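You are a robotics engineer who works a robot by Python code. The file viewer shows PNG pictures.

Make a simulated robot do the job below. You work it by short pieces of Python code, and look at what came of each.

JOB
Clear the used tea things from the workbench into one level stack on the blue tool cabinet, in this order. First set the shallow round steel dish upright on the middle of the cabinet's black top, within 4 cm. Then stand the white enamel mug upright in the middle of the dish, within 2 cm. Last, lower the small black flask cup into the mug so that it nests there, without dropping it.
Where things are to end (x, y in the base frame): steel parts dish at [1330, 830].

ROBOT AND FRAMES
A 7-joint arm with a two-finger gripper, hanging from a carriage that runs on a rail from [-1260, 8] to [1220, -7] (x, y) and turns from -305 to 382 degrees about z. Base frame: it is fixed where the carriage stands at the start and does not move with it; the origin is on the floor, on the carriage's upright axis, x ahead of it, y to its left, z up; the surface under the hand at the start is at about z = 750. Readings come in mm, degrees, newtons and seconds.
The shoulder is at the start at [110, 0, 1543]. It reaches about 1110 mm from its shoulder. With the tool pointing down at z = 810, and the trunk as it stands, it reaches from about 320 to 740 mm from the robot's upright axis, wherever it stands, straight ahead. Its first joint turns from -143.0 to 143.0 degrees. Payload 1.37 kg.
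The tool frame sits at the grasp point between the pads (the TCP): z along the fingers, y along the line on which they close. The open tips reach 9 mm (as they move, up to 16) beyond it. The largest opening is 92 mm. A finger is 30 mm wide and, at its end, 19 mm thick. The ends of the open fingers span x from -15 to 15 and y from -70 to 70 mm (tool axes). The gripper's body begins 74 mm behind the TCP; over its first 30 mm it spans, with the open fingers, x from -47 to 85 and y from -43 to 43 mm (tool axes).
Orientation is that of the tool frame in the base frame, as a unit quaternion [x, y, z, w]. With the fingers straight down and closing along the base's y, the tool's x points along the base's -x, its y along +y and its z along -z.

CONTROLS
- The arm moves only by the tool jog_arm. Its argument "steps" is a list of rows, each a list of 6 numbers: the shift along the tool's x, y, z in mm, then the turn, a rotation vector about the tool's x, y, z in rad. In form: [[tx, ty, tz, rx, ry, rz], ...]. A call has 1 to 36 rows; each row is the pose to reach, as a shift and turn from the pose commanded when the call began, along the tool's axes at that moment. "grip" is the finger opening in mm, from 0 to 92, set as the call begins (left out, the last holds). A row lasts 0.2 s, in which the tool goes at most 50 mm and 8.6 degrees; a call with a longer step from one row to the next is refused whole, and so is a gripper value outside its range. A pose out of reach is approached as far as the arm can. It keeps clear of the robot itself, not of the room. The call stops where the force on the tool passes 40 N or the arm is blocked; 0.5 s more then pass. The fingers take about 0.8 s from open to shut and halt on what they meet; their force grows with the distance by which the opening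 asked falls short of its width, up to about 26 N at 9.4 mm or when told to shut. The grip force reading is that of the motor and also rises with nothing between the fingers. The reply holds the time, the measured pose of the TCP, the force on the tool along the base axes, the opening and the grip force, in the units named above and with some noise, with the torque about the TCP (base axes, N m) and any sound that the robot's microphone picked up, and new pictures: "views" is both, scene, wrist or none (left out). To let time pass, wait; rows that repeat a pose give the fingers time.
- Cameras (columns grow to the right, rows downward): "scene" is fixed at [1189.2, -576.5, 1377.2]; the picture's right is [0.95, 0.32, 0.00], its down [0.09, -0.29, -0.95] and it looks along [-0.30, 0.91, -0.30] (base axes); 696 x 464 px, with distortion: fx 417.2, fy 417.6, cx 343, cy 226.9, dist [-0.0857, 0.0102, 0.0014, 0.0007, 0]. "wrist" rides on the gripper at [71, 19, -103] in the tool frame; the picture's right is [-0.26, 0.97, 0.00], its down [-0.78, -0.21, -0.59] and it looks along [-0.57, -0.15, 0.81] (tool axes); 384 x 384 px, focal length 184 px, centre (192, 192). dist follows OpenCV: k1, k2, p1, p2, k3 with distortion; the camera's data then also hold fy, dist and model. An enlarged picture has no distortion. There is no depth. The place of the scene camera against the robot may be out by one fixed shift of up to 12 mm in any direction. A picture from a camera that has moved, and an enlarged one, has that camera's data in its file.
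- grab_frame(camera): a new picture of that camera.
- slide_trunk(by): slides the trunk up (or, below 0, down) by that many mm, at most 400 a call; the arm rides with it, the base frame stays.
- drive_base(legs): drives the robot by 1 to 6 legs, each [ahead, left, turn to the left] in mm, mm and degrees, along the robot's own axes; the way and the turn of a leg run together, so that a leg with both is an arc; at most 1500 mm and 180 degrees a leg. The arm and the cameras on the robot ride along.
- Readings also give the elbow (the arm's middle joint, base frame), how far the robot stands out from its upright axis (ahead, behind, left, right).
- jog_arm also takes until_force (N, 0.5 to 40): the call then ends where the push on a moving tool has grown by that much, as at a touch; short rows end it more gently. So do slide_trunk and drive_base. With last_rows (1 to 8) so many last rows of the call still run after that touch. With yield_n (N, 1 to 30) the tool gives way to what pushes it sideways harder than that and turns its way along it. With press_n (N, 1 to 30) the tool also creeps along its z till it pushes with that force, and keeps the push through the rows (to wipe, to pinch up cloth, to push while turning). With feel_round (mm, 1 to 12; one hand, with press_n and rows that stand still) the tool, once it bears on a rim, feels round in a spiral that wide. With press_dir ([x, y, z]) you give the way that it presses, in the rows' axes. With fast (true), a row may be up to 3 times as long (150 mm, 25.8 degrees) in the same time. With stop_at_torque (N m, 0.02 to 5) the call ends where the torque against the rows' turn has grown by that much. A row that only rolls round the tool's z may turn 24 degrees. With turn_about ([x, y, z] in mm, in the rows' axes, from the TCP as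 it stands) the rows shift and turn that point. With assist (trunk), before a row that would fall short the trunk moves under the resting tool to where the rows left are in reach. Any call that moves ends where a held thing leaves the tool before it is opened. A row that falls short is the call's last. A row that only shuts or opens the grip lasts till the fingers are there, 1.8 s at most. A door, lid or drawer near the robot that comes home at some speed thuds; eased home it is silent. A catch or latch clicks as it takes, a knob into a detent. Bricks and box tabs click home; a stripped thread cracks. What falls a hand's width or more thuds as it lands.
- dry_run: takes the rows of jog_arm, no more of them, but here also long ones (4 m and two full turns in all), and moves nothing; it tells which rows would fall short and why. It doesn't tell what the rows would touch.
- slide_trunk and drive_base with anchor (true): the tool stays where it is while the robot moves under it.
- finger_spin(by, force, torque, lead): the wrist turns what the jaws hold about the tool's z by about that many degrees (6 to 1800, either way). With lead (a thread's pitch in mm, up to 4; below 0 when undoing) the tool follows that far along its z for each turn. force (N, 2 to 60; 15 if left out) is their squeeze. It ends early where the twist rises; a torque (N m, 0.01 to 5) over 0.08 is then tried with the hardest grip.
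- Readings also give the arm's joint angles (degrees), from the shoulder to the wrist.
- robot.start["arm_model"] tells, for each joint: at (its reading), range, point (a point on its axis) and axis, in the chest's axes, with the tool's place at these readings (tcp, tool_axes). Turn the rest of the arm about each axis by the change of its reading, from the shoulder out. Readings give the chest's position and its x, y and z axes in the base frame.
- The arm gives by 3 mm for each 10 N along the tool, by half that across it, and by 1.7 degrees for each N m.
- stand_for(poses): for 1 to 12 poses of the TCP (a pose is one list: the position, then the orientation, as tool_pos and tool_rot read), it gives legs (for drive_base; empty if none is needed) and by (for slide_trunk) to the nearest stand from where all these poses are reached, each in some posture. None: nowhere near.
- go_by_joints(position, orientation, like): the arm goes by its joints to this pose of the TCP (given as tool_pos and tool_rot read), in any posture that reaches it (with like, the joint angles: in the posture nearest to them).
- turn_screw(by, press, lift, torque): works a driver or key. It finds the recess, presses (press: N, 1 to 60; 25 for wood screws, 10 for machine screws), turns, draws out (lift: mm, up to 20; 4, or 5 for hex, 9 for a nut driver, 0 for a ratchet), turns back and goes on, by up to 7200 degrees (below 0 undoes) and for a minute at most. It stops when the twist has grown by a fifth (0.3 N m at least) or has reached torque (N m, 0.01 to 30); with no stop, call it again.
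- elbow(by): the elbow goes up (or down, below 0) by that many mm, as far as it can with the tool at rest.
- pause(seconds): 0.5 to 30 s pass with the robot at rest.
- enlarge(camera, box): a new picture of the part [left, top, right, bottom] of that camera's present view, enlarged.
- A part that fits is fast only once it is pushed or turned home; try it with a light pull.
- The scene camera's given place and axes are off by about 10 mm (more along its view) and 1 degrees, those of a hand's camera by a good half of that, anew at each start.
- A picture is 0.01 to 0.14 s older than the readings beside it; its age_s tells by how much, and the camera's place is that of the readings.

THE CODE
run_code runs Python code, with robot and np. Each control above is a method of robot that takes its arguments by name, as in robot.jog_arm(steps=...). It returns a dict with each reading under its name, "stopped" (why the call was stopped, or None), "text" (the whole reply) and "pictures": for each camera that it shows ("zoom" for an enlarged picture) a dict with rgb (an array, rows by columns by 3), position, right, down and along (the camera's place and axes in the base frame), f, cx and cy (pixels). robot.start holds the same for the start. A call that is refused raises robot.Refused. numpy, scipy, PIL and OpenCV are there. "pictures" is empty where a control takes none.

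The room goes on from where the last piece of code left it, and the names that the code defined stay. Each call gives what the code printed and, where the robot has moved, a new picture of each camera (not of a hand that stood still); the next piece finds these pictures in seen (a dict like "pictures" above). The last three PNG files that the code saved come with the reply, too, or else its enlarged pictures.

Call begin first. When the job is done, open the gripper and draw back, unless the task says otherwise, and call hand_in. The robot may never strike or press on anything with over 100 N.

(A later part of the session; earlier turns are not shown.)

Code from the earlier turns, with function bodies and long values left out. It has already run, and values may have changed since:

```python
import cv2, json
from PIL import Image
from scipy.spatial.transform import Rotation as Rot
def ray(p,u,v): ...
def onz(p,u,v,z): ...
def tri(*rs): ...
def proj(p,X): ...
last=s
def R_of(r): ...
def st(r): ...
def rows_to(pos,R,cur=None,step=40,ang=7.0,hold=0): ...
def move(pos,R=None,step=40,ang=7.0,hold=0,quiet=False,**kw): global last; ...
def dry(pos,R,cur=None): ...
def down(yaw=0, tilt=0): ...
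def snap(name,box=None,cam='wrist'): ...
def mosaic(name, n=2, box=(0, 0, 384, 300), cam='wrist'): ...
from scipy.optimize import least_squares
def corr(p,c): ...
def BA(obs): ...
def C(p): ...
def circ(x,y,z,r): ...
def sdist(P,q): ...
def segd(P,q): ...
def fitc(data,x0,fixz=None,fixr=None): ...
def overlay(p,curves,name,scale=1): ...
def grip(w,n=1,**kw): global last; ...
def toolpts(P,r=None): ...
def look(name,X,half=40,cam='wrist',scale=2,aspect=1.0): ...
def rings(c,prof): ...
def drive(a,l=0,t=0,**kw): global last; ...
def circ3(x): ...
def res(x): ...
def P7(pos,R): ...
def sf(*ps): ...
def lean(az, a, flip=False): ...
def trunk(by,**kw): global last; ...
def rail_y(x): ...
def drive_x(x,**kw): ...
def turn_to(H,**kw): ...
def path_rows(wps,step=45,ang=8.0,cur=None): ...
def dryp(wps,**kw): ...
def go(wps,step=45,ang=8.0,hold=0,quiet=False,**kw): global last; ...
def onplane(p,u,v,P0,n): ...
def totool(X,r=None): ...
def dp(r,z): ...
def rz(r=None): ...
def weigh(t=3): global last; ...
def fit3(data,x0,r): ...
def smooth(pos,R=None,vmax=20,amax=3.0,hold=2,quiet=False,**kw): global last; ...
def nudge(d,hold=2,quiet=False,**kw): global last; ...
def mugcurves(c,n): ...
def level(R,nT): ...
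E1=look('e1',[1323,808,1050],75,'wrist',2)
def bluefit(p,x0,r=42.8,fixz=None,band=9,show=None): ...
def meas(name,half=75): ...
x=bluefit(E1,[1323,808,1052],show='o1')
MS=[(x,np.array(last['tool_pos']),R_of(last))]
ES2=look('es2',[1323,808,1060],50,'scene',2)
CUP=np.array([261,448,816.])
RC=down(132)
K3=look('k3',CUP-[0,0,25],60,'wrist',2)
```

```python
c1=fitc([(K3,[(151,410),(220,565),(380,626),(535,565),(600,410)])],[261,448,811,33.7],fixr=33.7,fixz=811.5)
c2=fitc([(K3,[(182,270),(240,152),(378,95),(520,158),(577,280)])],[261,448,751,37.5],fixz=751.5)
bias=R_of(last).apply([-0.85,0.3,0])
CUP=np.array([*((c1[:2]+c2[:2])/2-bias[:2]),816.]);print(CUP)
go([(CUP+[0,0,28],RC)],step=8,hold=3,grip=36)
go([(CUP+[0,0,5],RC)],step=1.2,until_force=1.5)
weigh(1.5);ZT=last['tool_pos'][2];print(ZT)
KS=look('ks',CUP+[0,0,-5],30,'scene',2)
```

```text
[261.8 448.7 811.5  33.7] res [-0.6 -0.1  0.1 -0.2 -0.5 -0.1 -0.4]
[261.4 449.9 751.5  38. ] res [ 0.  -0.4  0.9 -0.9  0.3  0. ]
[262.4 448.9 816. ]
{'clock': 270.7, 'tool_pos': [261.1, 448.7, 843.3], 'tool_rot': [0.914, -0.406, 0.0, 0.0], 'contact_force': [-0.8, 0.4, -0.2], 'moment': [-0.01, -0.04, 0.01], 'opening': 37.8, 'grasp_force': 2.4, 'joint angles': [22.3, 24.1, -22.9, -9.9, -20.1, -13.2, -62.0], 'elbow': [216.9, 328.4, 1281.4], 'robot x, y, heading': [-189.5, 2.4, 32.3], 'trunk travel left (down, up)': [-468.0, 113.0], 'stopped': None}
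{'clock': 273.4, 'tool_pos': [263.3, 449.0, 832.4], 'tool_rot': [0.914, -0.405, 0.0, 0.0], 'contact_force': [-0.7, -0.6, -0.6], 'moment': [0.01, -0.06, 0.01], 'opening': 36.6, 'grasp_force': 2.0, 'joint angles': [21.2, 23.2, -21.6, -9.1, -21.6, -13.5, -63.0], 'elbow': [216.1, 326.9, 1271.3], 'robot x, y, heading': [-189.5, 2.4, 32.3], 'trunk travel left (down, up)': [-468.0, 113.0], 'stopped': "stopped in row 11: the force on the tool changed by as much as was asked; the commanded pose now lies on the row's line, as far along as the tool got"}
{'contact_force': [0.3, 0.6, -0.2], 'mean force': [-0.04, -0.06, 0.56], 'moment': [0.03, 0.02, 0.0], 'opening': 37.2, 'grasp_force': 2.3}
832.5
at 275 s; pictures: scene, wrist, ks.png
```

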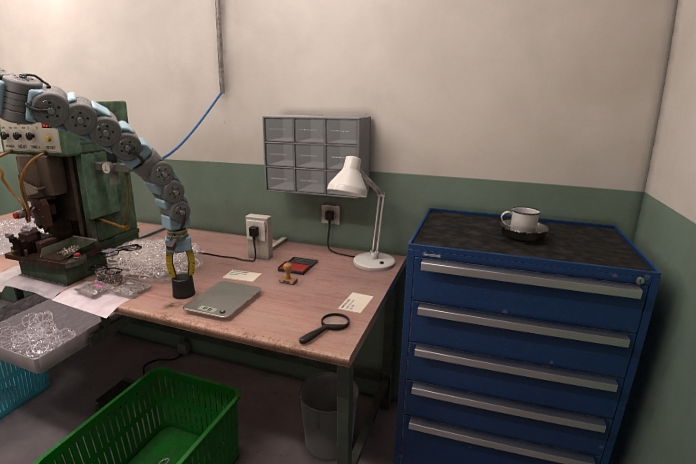

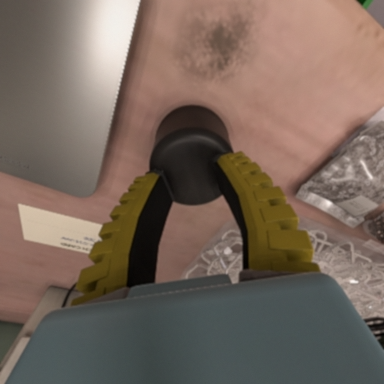

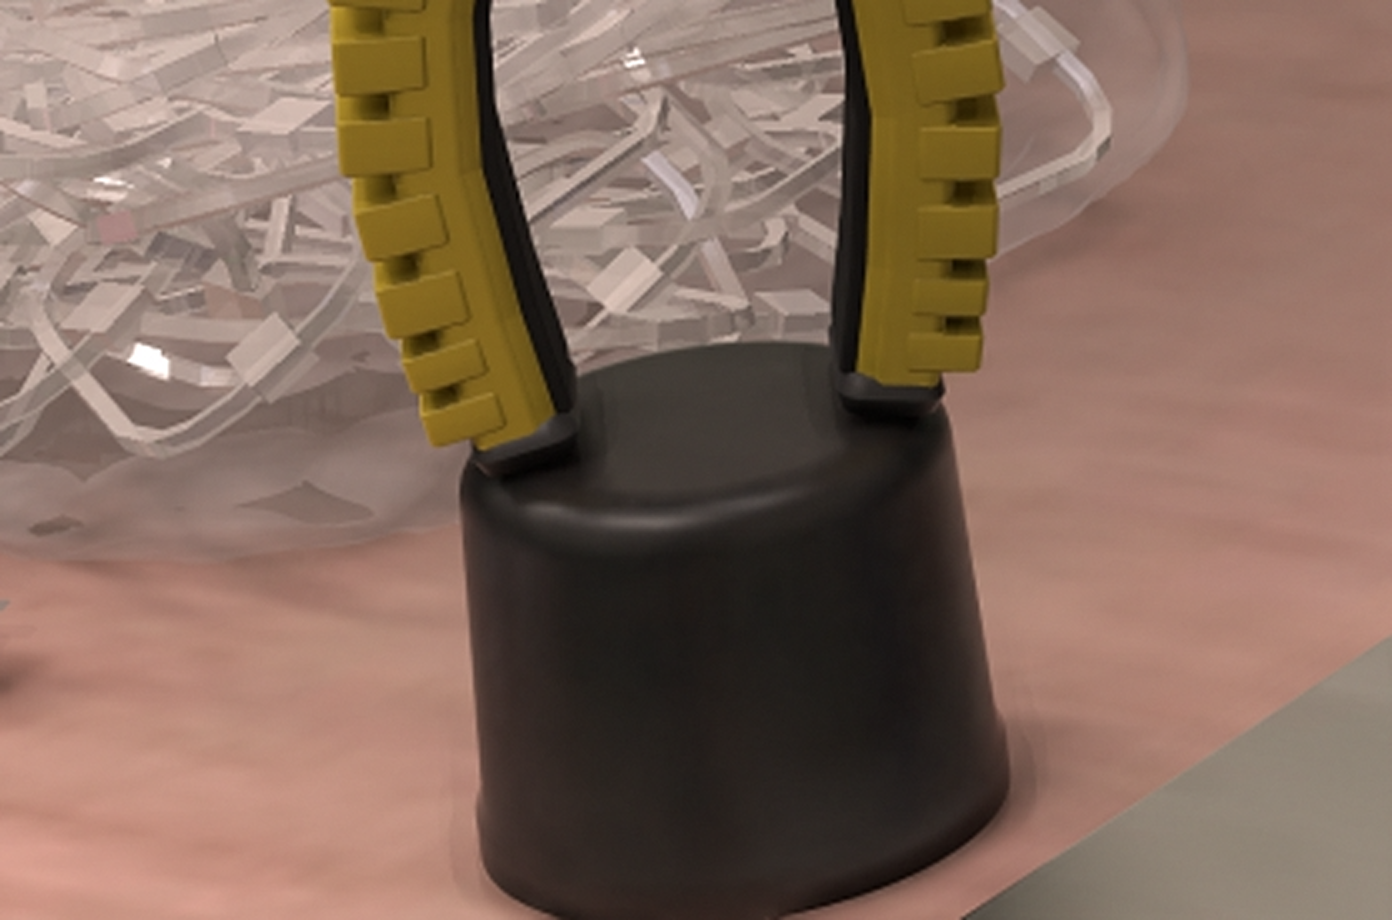

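```python
nudge([0,0,4])
grip(76,5)
go([(CUP*[1,1,0]+[0,0,823.5],RC)],step=2,hold=3,until_force=2.5)
for w in (68,64,60):
    grip(w,4);print(w,last['opening'],last['grasp_force'],last['mean force'],last['tool_pos'])
KS=look('ks',CUP+[0,0,-5],30,'scene',2)
K4=look('k4',CUP-[0,0,20],80,'wrist',2)
```

```text
[263.3, 449.4, 835.8] [-0.4, 0.4, -0.6] [0.28, -0.06, -0.13] [-0.01, -0.02, 0.01] 37.2 2.6 None
{'clock': 279.3, 'tool_pos': [261.5, 449.7, 822.6], 'tool_rot': [0.914, -0.406, 0.0, 0.001], 'contact_force': [-0.6, 0.3, -0.4], 'moment': [0.0, -0.03, 0.01], 'opening': 76.6, 'grasp_force': 1.2, 'joint angles': [20.4, 22.6, -20.8, -8.6, -22.5, -13.7, -63.5], 'elbow': [210.3, 326.5, 1259.8], 'robot x, y, heading': [-189.5, 2.4, 32.3], 'trunk travel left (down, up)': [-468.0, 113.0], 'stopped': None}
68 68.4 2.1 [-0.02, -0.19, 0.08] [261.5, 449.8, 822.6]
64 65.0 2.0 [0.07, -0.02, 0.11] [261.5, 449.7, 822.6]
60 63.7 7.4 [-0.06, -0.12, 0.8] [261.5, 449.7, 822.9]
at 283 s; pictures: scene, wrist, ks.png, k4.png
```

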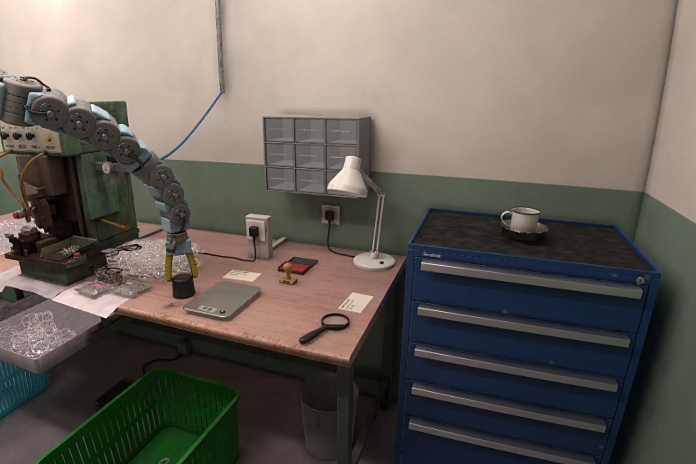

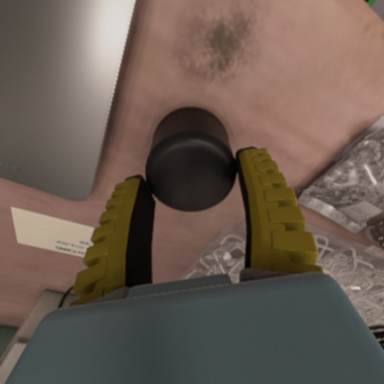

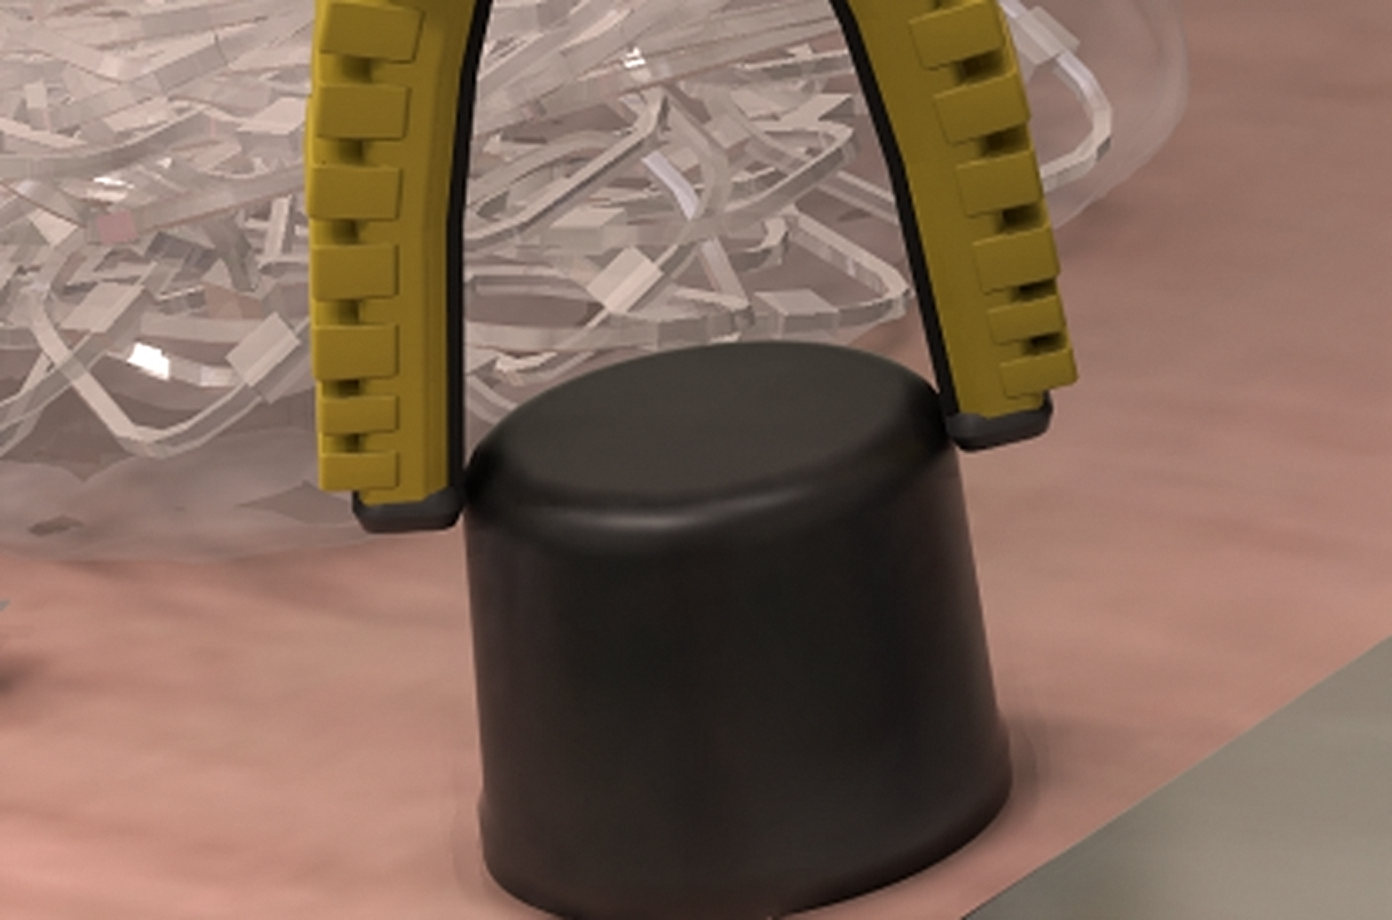

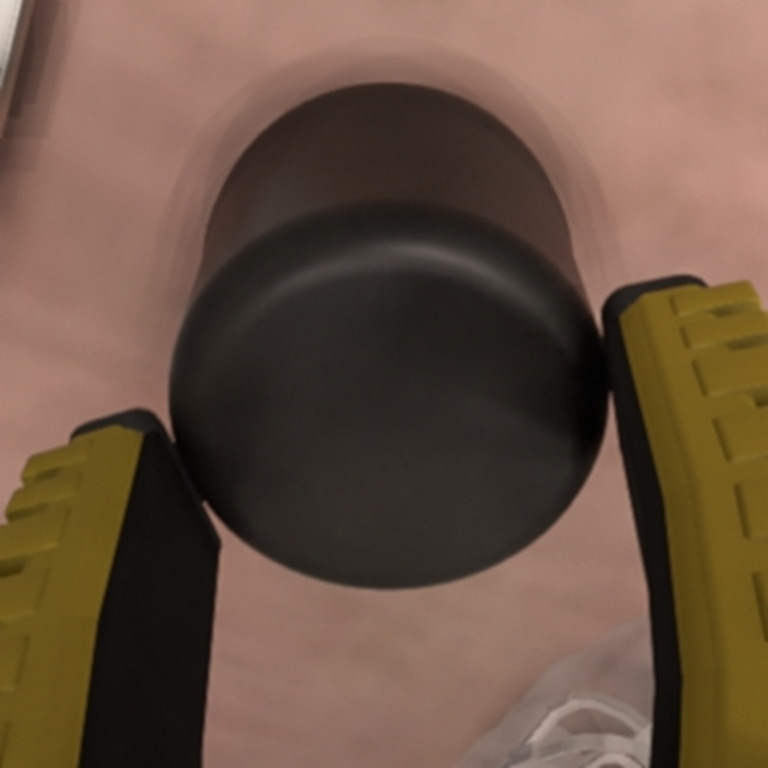

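```python
nudge([0,0,8],step=2,hold=3)
weigh(3)
K5=look('k5',toolpts([0,0,28]),80,'wrist',2);box5=None
rows=[[0,0,0,0,0,0]]+[[sx,sy,-sz,0,0,0] for sx,sy,sz in [(6,0,3),(-6,0,0),(6,0,3),(-6,0,0),(0,6,3),(0,-6,0),(0,6,3),(0,-6,0)]]+[[0,0,0,0,0,0]]*3
last=robot.jog_arm(steps=rows);st(last)
weigh(10)
K6=look('k6',toolpts([0,0,28]),80,'wrist',2)
KS=look('ks',CUP+[0,0,-15],35,'scene',2)
Image.fromarray(np.dstack([K5['rgb'][...,0],K6['rgb'][...,0],K6['rgb'][...,0]])).save('o1.png')
```

```text
[262.5, 449.1, 831.9] [-0.2, 0.0, -0.8] [0.13, 0.25, -0.21] [0.0, 0.03, 0.05] 63.7 7.2 None
{'contact_force': [-0.6, -0.5, 0.4], 'mean force': [0.12, -0.06, -0.52], 'moment': [0.01, -0.02, -0.01], 'opening': 63.7, 'grasp_force': 7.2}
{'clock': 290.1, 'tool_pos': [263.8, 448.2, 832.0], 'tool_rot': [0.913, -0.407, 0.0, 0.0], 'contact_force': [-0.3, 0.3, -1.2], 'moment': [-0.01, 0.01, 0.01], 'opening': 63.7, 'grasp_force': 6.9, 'joint angles': [20.9, 23.3, -21.5, -9.3, -21.5, -13.3, -62.9], 'elbow': [214.8, 329.4, 1270.4], 'robot x, y, heading': [-189.5, 2.4, 32.3], 'trunk travel left (down, up)': [-468.0, 113.0], 'stopped': None}
{'contact_force': [-0.2, 0.8, -0.4], 'mean force': [0.02, -0.03, -0.56], 'moment': [-0.01, -0.02, 0.02], 'opening': 63.7, 'grasp_force': 7.1}
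at 300 s; pictures: scene, wrist, k6.png, ks.png, o1.png
```

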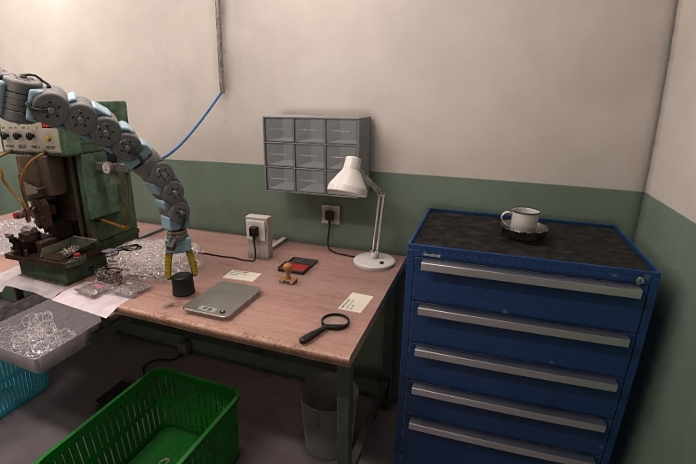

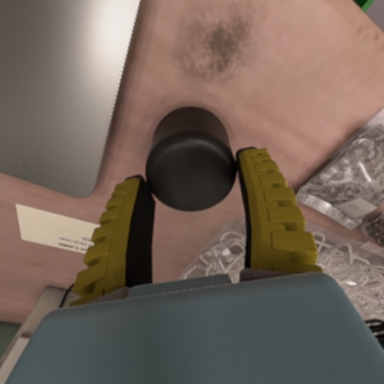

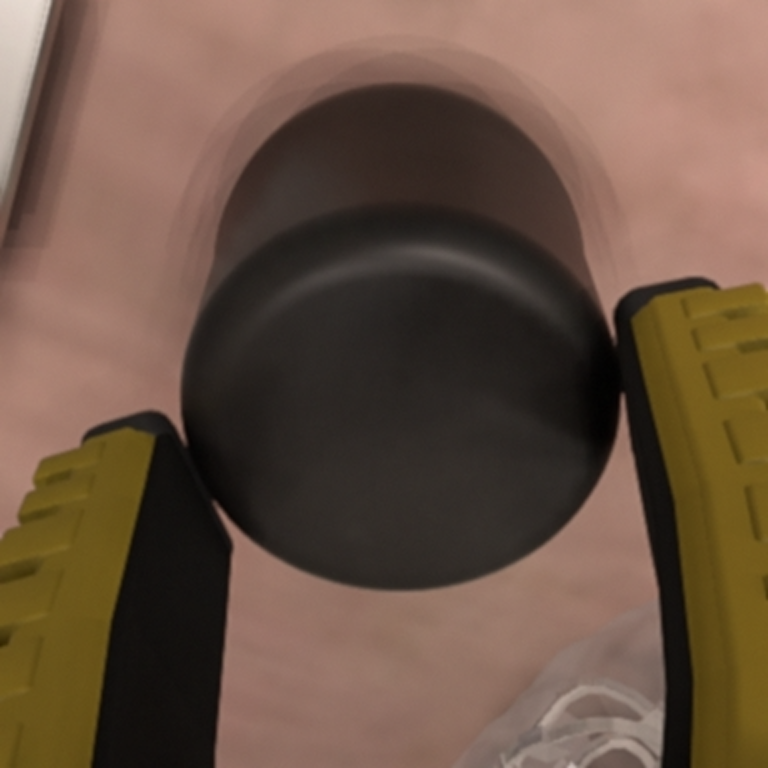

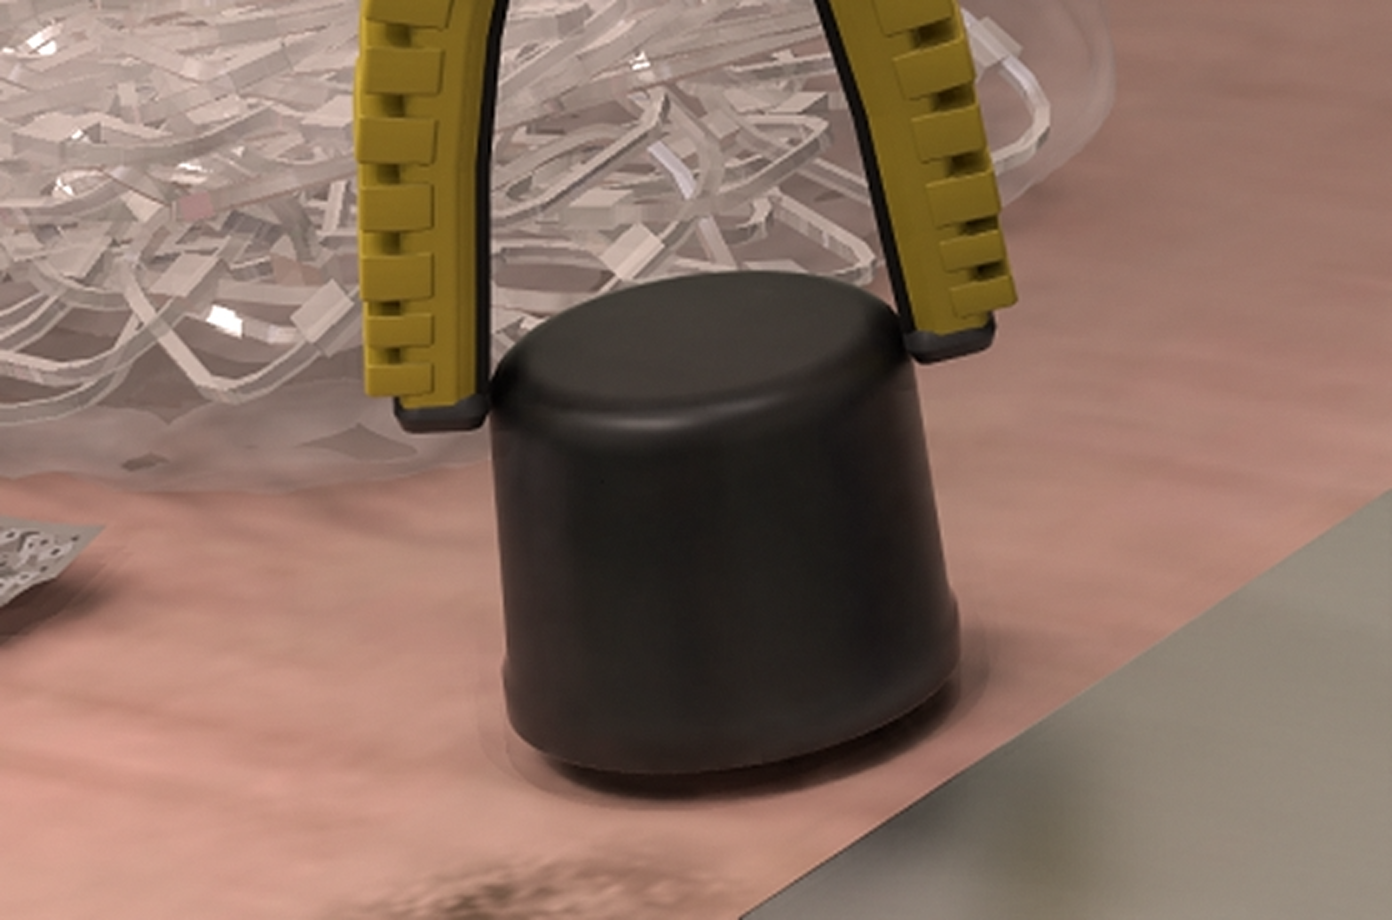

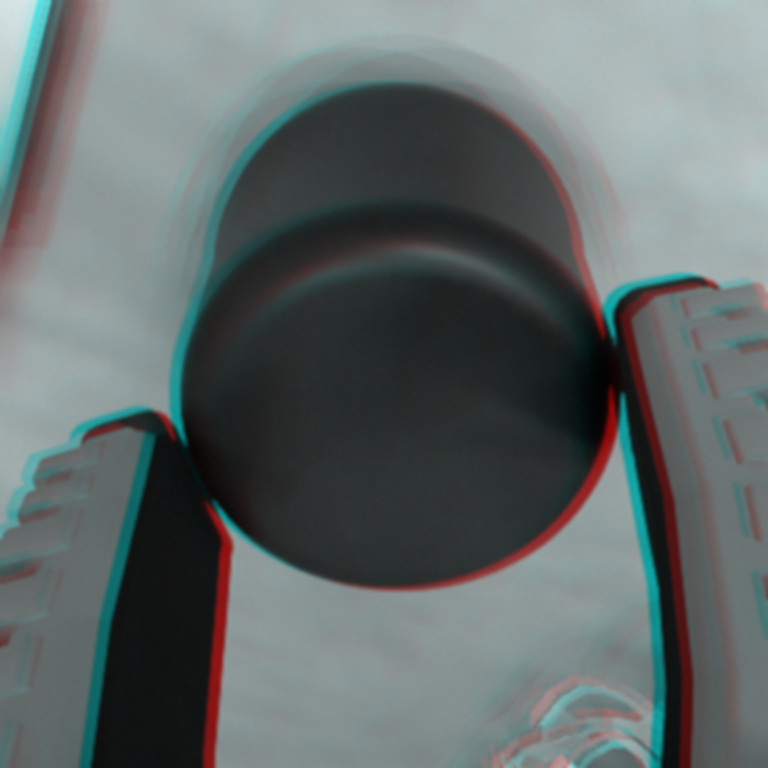

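```python
def camT(p,r=None): 
    r=r or last
    return totool(p['position'],r), np.degrees((R_of(r).inv()*Rot.from_matrix(np.stack([p['right'],p['down'],p['along']],1))).as_rotvec())
print(camT(K6))
for i in range(3):
    r=robot.grab_frame(camera='wrist');print(camT(r['pictures']['wrist']),r.get('tool_pos'))
go([(CUP*[1,1,0]+[0,0,821],RC)],step=1.2,until_force=1.5)
grip(72,5)
go([(CUP*[1,1,0]+[0,0,825.3],RC)],step=1.5,hold=4)
for w in (66,62,58):
    grip(w,5);print(w,last['opening'],last['grasp_force'],last['mean force'],last['tool_pos'])
KS=look('ks',CUP+[0,0,-5],30,'scene',2)
```

```text
(array([  70.2,   21.5, -103.6]), array([-25.3, -32.9, 101.2]))
(array([  70.2,   21.5, -103.6]), array([-25.3, -32.9, 101.2])) None
(array([  70.2,   21.5, -103.6]), array([-25.3, -32.9, 101.2])) None
(array([  70.2,   21.5, -103.6]), array([-25.3, -32.9, 101.2])) None
{'clock': 302.4, 'tool_pos': [261.3, 448.3, 824.2], 'tool_rot': [0.913, -0.407, 0.0, 0.001], 'contact_force': [0.0, -0.1, 1.0], 'moment': [-0.03, 0.01, -0.02], 'opening': 63.7, 'grasp_force': 6.8, 'joint angles': [20.2, 22.7, -20.8, -8.7, -22.3, -13.5, -63.3], 'elbow': [214.6, 327.9, 1264.3], 'robot x, y, heading': [-189.5, 2.4, 32.3], 'trunk travel left (down, up)': [-468.0, 113.0], 'stopped': "stopped in row 9: the force on the tool changed by as much as was asked; the commanded pose now lies on the row's line, as far along as the tool got"}
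{'clock': 305.1, 'tool_pos': [262.3, 449.2, 825.4], 'tool_rot': [0.913, -0.407, 0.0, 0.001], 'contact_force': [-0.7, 1.3, 0.0], 'moment': [0.0, -0.02, 0.0], 'opening': 72.5, 'grasp_force': 1.3, 'joint angles': [20.3, 22.8, -20.9, -8.8, -22.1, -13.6, -63.5], 'elbow': [212.3, 326.3, 1263.3], 'robot x, y, heading': [-189.5, 2.4, 32.3], 'trunk travel left (down, up)': [-468.0, 113.0], 'stopped': None}
66 66.8 1.5 [0.0, -0.12, 0.12] [261.9, 448.7, 825.5]
62 63.6 3.6 [-0.07, 0.09, 0.36] [261.9, 448.8, 825.7]
58 61.7 9.5 [-0.25, 0.05, 1.01] [263.2, 448.9, 825.6]
at 309 s; pictures: scene, wrist, ks.png
```

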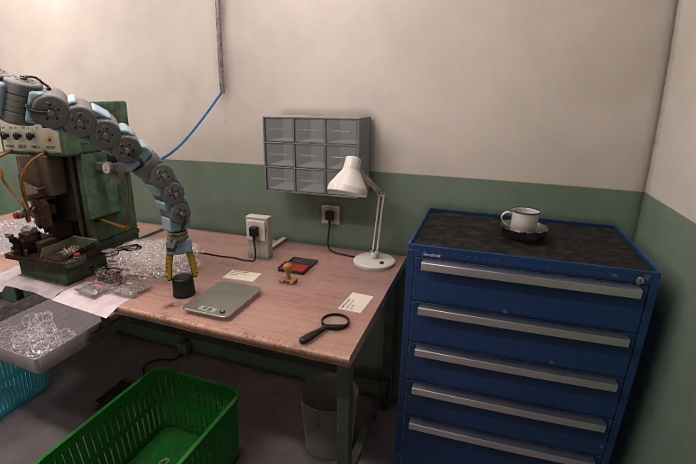

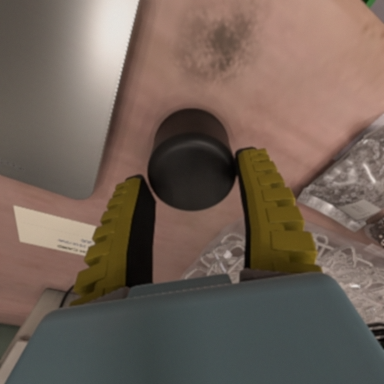

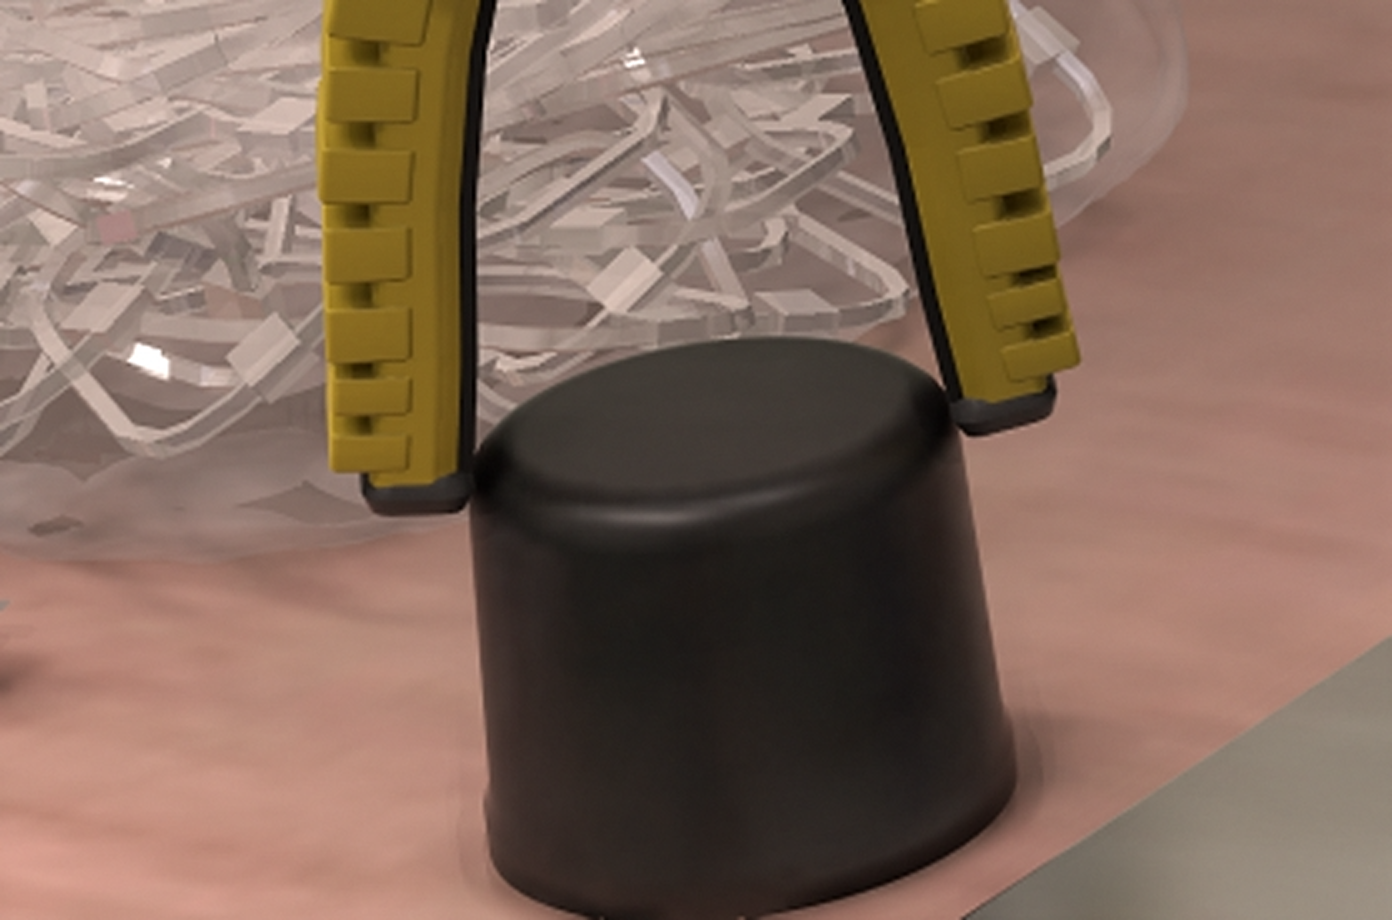

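```python
BOXW=[112,85,272,245]
def wz(name):
    p=snap(name,BOXW,'wrist');p['cam']='wrist'
    p['rgb']=cv2.resize(p['rgb'],None,fx=2,fy=2,interpolation=cv2.INTER_CUBIC);p['f']*=2;p['cx']=(p['cx']+.5)*2-.5;p['cy']=(p['cy']+.5)*2-.5
    return p
def cmp(a,b,name='o1'):
    g=lambda p:np.clip(255*(p['rgb'][...,0]/np.percentile(p['rgb'][...,0],90))**0.7*0.9,0,255).astype(np.uint8)
    Image.fromarray(np.dstack([g(a),g(b),g(b)])).save(name+'.png')
Ka=wz('ka')
nudge([0,0,5],step=1.5,hold=3)
weigh(3)
Kb=wz('kb')
last=robot.jog_arm(steps=rows);last=robot.jog_arm(steps=rows);st(last)
weigh(25)
Kc=wz('kc')
cmp(Ka,Kb,'o1');cmp(Kb,Kc,'o2')
KS=look('ks',CUP+[0,0,-15],35,'scene',2)
```

```text
[262.0, 448.8, 831.0] [-0.7, -0.1, -0.6] [0.2, 0.0, -0.54] [0.01, -0.01, -0.01] 61.1 8.7 None
{'contact_force': [0.2, -0.2, -0.9], 'mean force': [0.04, 0.2, -0.53], 'moment': [0.03, -0.01, 0.02], 'opening': 61.1, 'grasp_force': 9.7}
{'clock': 318.8, 'tool_pos': [262.4, 448.0, 830.8], 'tool_rot': [0.913, -0.407, 0.001, 0.0], 'contact_force': [-0.2, -0.2, 1.3], 'moment': [-0.01, 0.02, -0.01], 'opening': 61.1, 'grasp_force': 9.3, 'joint angles': [20.5, 23.4, -21.3, -9.4, -21.2, -13.2, -62.9], 'elbow': [214.0, 328.7, 1269.4], 'robot x, y, heading': [-189.5, 2.4, 32.3], 'trunk travel left (down, up)': [-468.0, 113.0], 'stopped': None}
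{'contact_force': [0.0, -0.7, -0.8], 'mean force': [0.03, 0.03, -0.46], 'moment': [0.0, -0.02, 0.01], 'opening': 61.1, 'grasp_force': 8.9}
at 344 s; pictures: scene, wrist, o1.png, o2.png, ks.png
```

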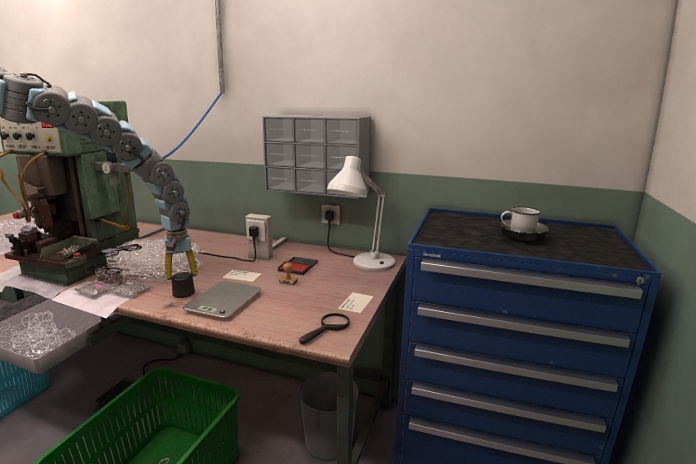

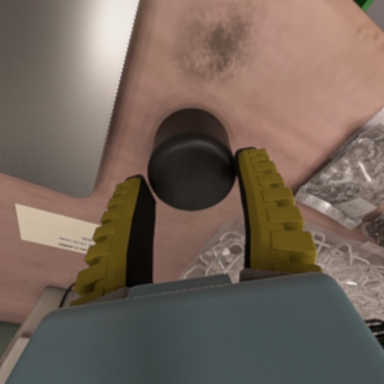

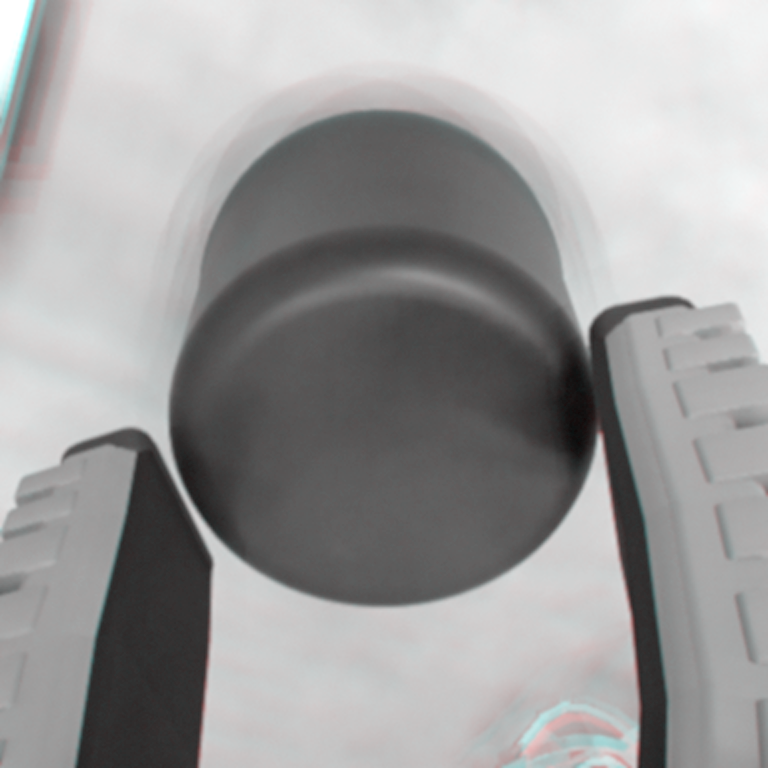

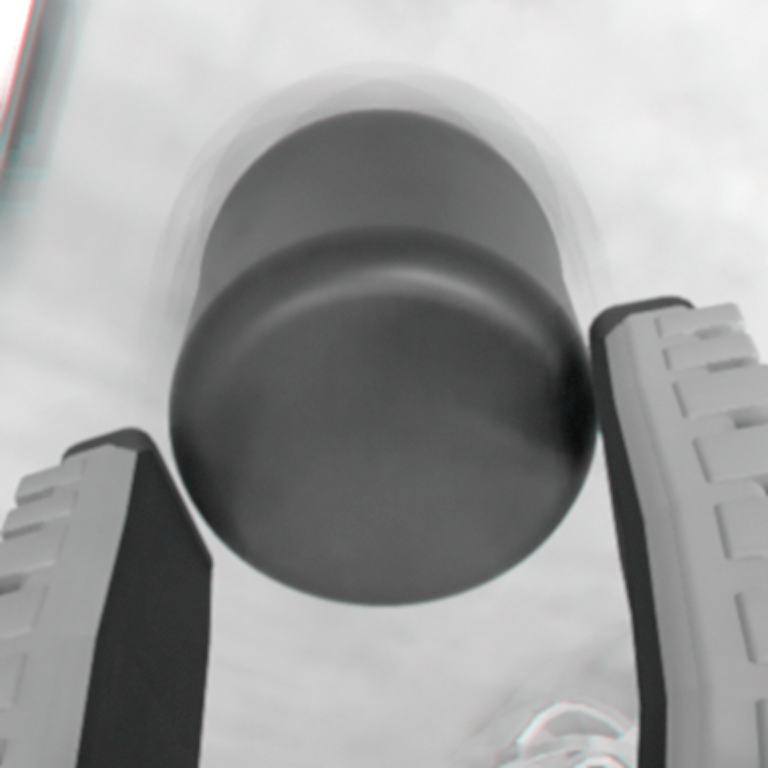

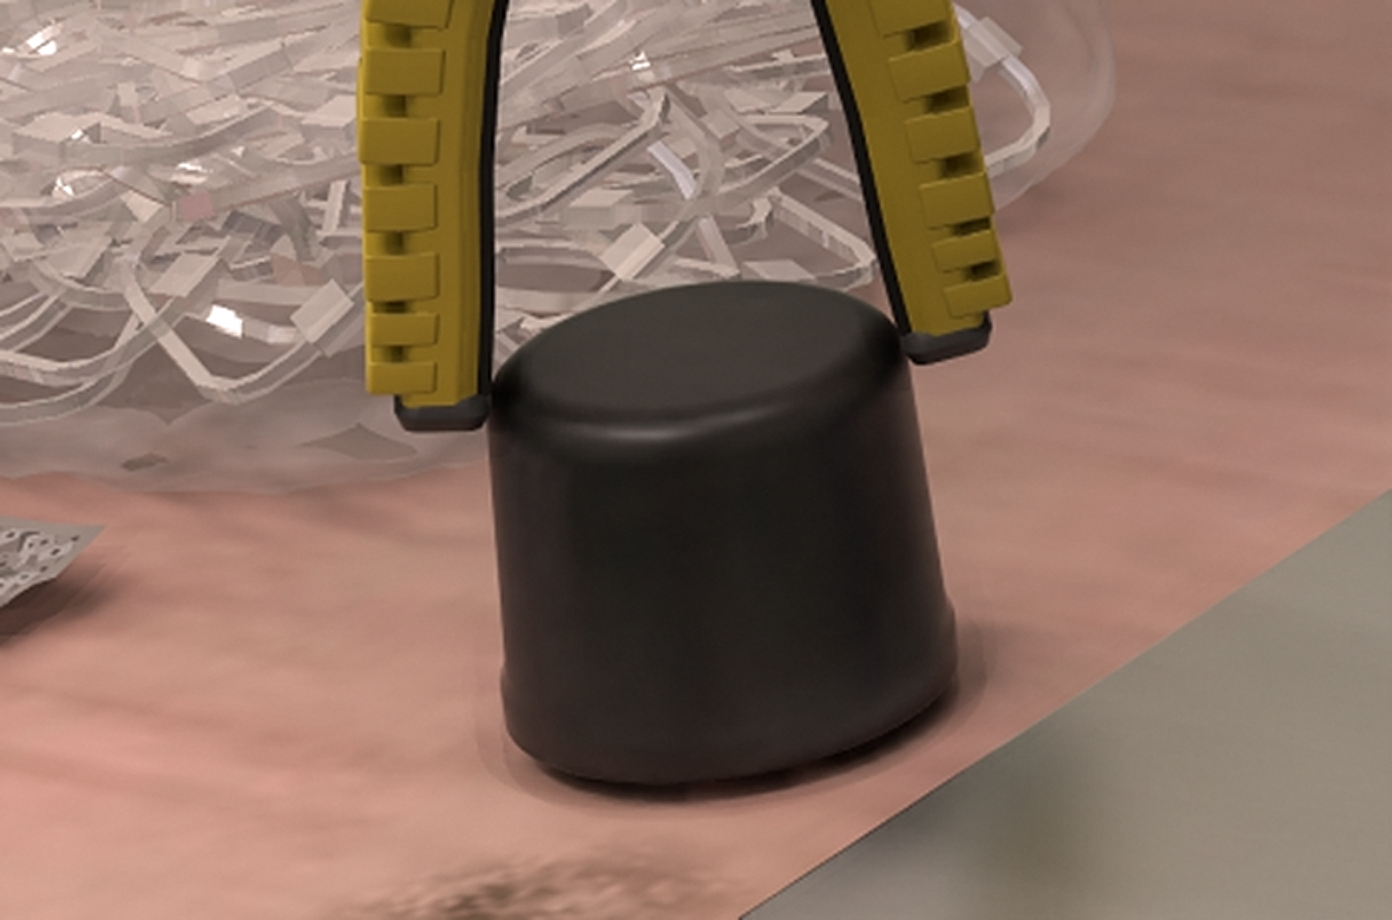

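```python
def darkedge(p,pts,c,L=14):
    # refine edge points along rays from c: strongest dark-to-bright step
    from scipy.ndimage import map_coordinates,gaussian_filter
    g=gaussian_filter(p['rgb'].astype(float).sum(2),1.0);out=[]
    for q in pts:
        d=np.array(q)-c;d=d/np.linalg.norm(d);t=np.arange(-L,L,0.25);P=np.array(q)+t[:,None]*d
        v=map_coordinates(g,[P[:,1],P[:,0]],order=1);out.append(P[np.argmax(np.gradient(v))])
    return out
bp=darkedge(Kc,[(203,262),(222,205),(260,155),(320,120),(382,109),(445,120),(505,158),(542,208),(560,262)],np.array([382,290.]))
tp=darkedge(Kc,[(171,395),(225,540),(290,585),(385,606),(480,585),(550,530),(580,485)],np.array([384,415.]))
zb=last['tool_pos'][2]-74.0
ct=fitc([(Kc,tp)],[262,448,zb+60,33.7],fixr=33.7)
cb=fitc([(Kc,bp)],[262,448,zb,37.8],fixz=ct[2]-60)
cb2=fitc([(Kc,bp)],[262,448,zb,37.8],fixr=37.6)
def tocam(p,X): q=C(p);d=np.array(X)-q['position'];return np.array([d@q['right'],d@q['down'],d@q['along']])
def fromcam(p,c): q=C(p);return q['position']+c[0]*q['right']+c[1]*q['down']+c[2]*q['along']
CB=tocam(Kc,cb[:3]);CT=tocam(Kc,ct[:3]);print(totool(cb[:3]),totool(ct[:3]))
dryp([(CUP+[40,10,100],RC),([380,460,1060],RC)])
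smooth(CUP+[10,0,80],RC,vmax=10)
smooth([380,460,1060],RC,vmax=15)
trunk(100)
Kd=wz('kd');cmp(Kc,Kd,'o1')
```

```text
[261.2 449.5 815.5  33.7] res [ 0.3 -1.4  0.1  0.5  0.5 -0.2 -0.2  0. ]
[260.8 450.3 755.5  38.3] res [ 1.3 -2.  -0.8  0.4  0.8  0.6 -0.8 -1.4  0.9 -0. ]
[261.4 449.2 758.6  37.6] res [ 1.3 -2.  -0.8  0.4  0.8  0.6 -0.8 -1.4  0.9  0. ]
[-2.9 -0.6 75.2] [-1.9 -0.3 15.2]
7 every row is in reach
{'clock': 346.5, 'tool_pos': [272.5, 450.5, 896.5], 'tool_rot': [0.913, -0.407, 0.0, 0.0], 'contact_force': [0.0, -0.2, -0.9], 'moment': [-0.02, 0.01, -0.01], 'opening': 61.1, 'grasp_force': 9.2, 'joint angles': [29.6, 27.2, -29.5, -11.3, -10.8, -13.7, -62.6], 'elbow': [225.8, 323.2, 1332.1], 'robot x, y, heading': [-189.5, 2.4, 32.3], 'trunk travel left (down, up)': [-468.0, 113.0], 'stopped': None}
{'clock': 351.2, 'tool_pos': [380.3, 459.8, 1059.8], 'tool_rot': [0.913, -0.407, 0.0, 0.001], 'contact_force': [-0.2, 0.5, 0.4], 'moment': [0.0, 0.05, 0.01], 'opening': 61.1, 'grasp_force': 9.4, 'joint angles': [34.5, 32.2, -30.3, -7.7, 6.4, -20.8, -77.0], 'elbow': [274.8, 309.3, 1447.8], 'robot x, y, heading': [-189.5, 2.4, 32.3], 'trunk travel left (down, up)': [-468.0, 113.0], 'stopped': None}
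{'clock': 352.9, 'tool_pos': [380.6, 459.5, 1159.2], 'tool_rot': [0.913, -0.407, 0.0, 0.001], 'contact_force': [-1.1, -0.3, -0.8], 'moment': [0.03, -0.01, 0.0], 'opening': 61.1, 'grasp_force': 9.6, 'joint angles': [34.8, 32.1, -30.5, -7.6, 6.2, -20.9, -76.8], 'elbow': [273.5, 308.3, 1545.4], 'robot x, y, heading': [-189.5, 2.4, 32.3], 'trunk travel left (down, up)': [-575.0, 6.0], 'stopped': None}
at 353 s; pictures: scene, wrist, o1.png
```

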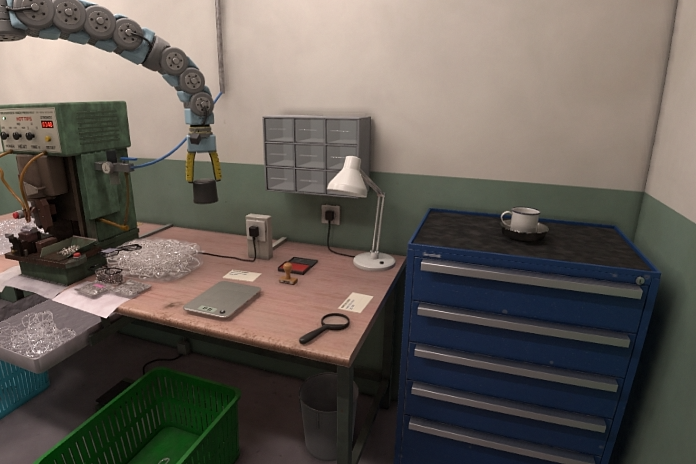

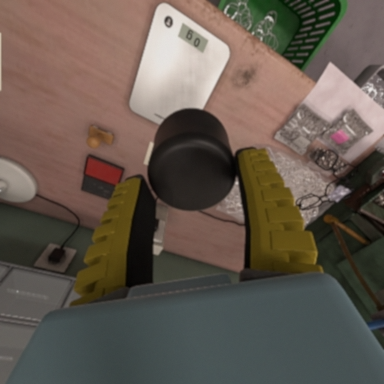

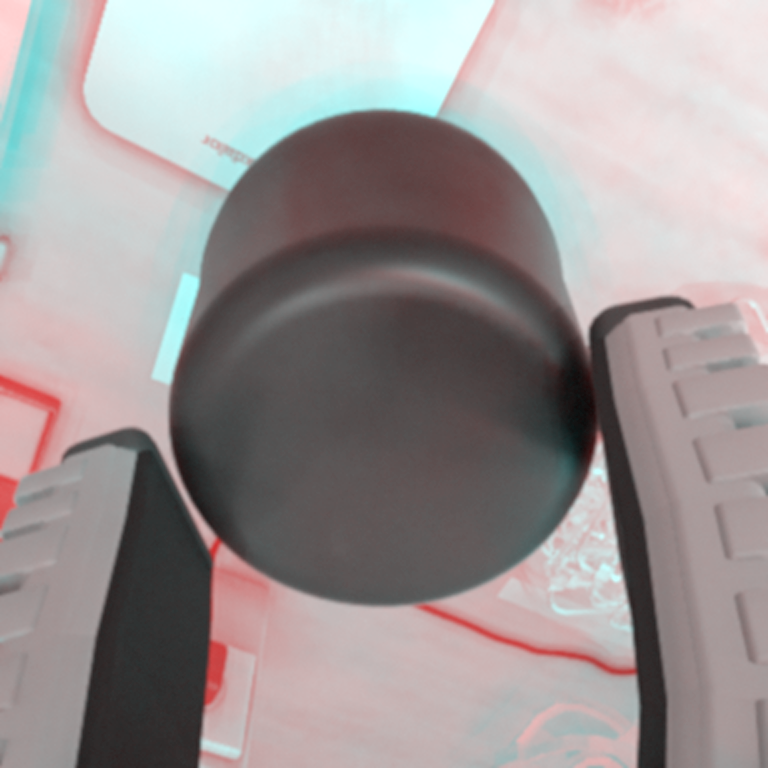

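```python
drive_x(850)
turn_to(55)
drive_x(1000)
turn_to(76)
drive_x(1218)
Ke=wz('ke');cmp(Kc,Ke,'o1')
dryp([([1322,808,1155],down(180))])
```

```text
{'clock': 358.4, 'tool_pos': [1430.0, 458.0, 1159.2], 'tool_rot': [0.915, -0.403, 0.0, 0.0], 'contact_force': [0.3, 0.1, -0.9], 'moment': [0.01, -0.02, 0.02], 'opening': 61.1, 'grasp_force': 9.5, 'joint angles': [34.8, 32.1, -30.4, -7.6, 6.2, -20.9, -76.9], 'elbow': [1326.3, 305.0, 1544.3], 'robot x, y, heading': [864.9, -5.0, 32.5], 'trunk travel left (down, up)': [-575.0, 6.0], 'stopped': None}
{'clock': 359.8, 'tool_pos': [1204.5, 641.2, 1159.8], 'tool_rot': [0.978, -0.211, 0.002, 0.001], 'contact_force': [-0.6, -0.3, 0.2], 'moment': [0.0, -0.07, 0.0], 'opening': 61.1, 'grasp_force': 8.9, 'joint angles': [34.7, 32.1, -30.4, -7.6, 6.1, -20.9, -76.7], 'elbow': [1165.4, 458.7, 1546.4], 'robot x, y, heading': [866.1, -2.1, 55.8], 'trunk travel left (down, up)': [-575.0, 6.0], 'stopped': None}
{'clock': 361.3, 'tool_pos': [1334.2, 642.2, 1159.4], 'tool_rot': [0.977, -0.211, 0.0, 0.001], 'contact_force': [-0.3, 0.2, 0.1], 'moment': [-0.01, 0.01, -0.03], 'opening': 61.1, 'grasp_force': 9.5, 'joint angles': [34.8, 32.1, -30.4, -7.6, 6.2, -20.9, -76.9], 'elbow': [1298.8, 462.7, 1546.1], 'robot x, y, heading': [1000.8, -6.6, 55.6], 'trunk travel left (down, up)': [-575.0, 6.0], 'stopped': None}
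{'clock': 362.9, 'tool_pos': [1083.9, 720.7, 1158.8], 'tool_rot': [0.999, -0.032, 0.0, 0.002], 'contact_force': [0.1, 0.4, -1.3], 'moment': [0.06, -0.03, -0.02], 'opening': 61.1, 'grasp_force': 9.1, 'joint angles': [34.8, 32.1, -30.4, -7.6, 6.2, -20.9, -76.8], 'elbow': [1114.7, 537.4, 1546.2], 'robot x, y, heading': [998.6, -7.7, 76.2], 'trunk travel left (down, up)': [-575.0, 6.0], 'stopped': None}
{'clock': 364.7, 'tool_pos': [1296.5, 718.7, 1157.8], 'tool_rot': [1.0, -0.031, 0.0, 0.001], 'contact_force': [-0.9, 0.1, -0.4], 'moment': [0.0, 0.01, -0.01], 'opening': 61.1, 'grasp_force': 9.6, 'joint angles': [34.8, 32.1, -30.4, -7.6, 6.2, -20.9, -76.9], 'elbow': [1327.2, 538.5, 1546.7], 'robot x, y, heading': [1209.8, -4.3, 76.8], 'trunk travel left (down, up)': [-575.0, 6.0], 'stopped': None}
3 would fall short: row 3 (row 3: the arm can't take that pose from this posture; short by 10.0 mm and 0.0 degrees; the last pose is in reach with the trunk moved by -50.0 mm; with assist the robot looks for a place from which the rows are in reach)
at 365 s; pictures: scene, wrist, o1.png
```

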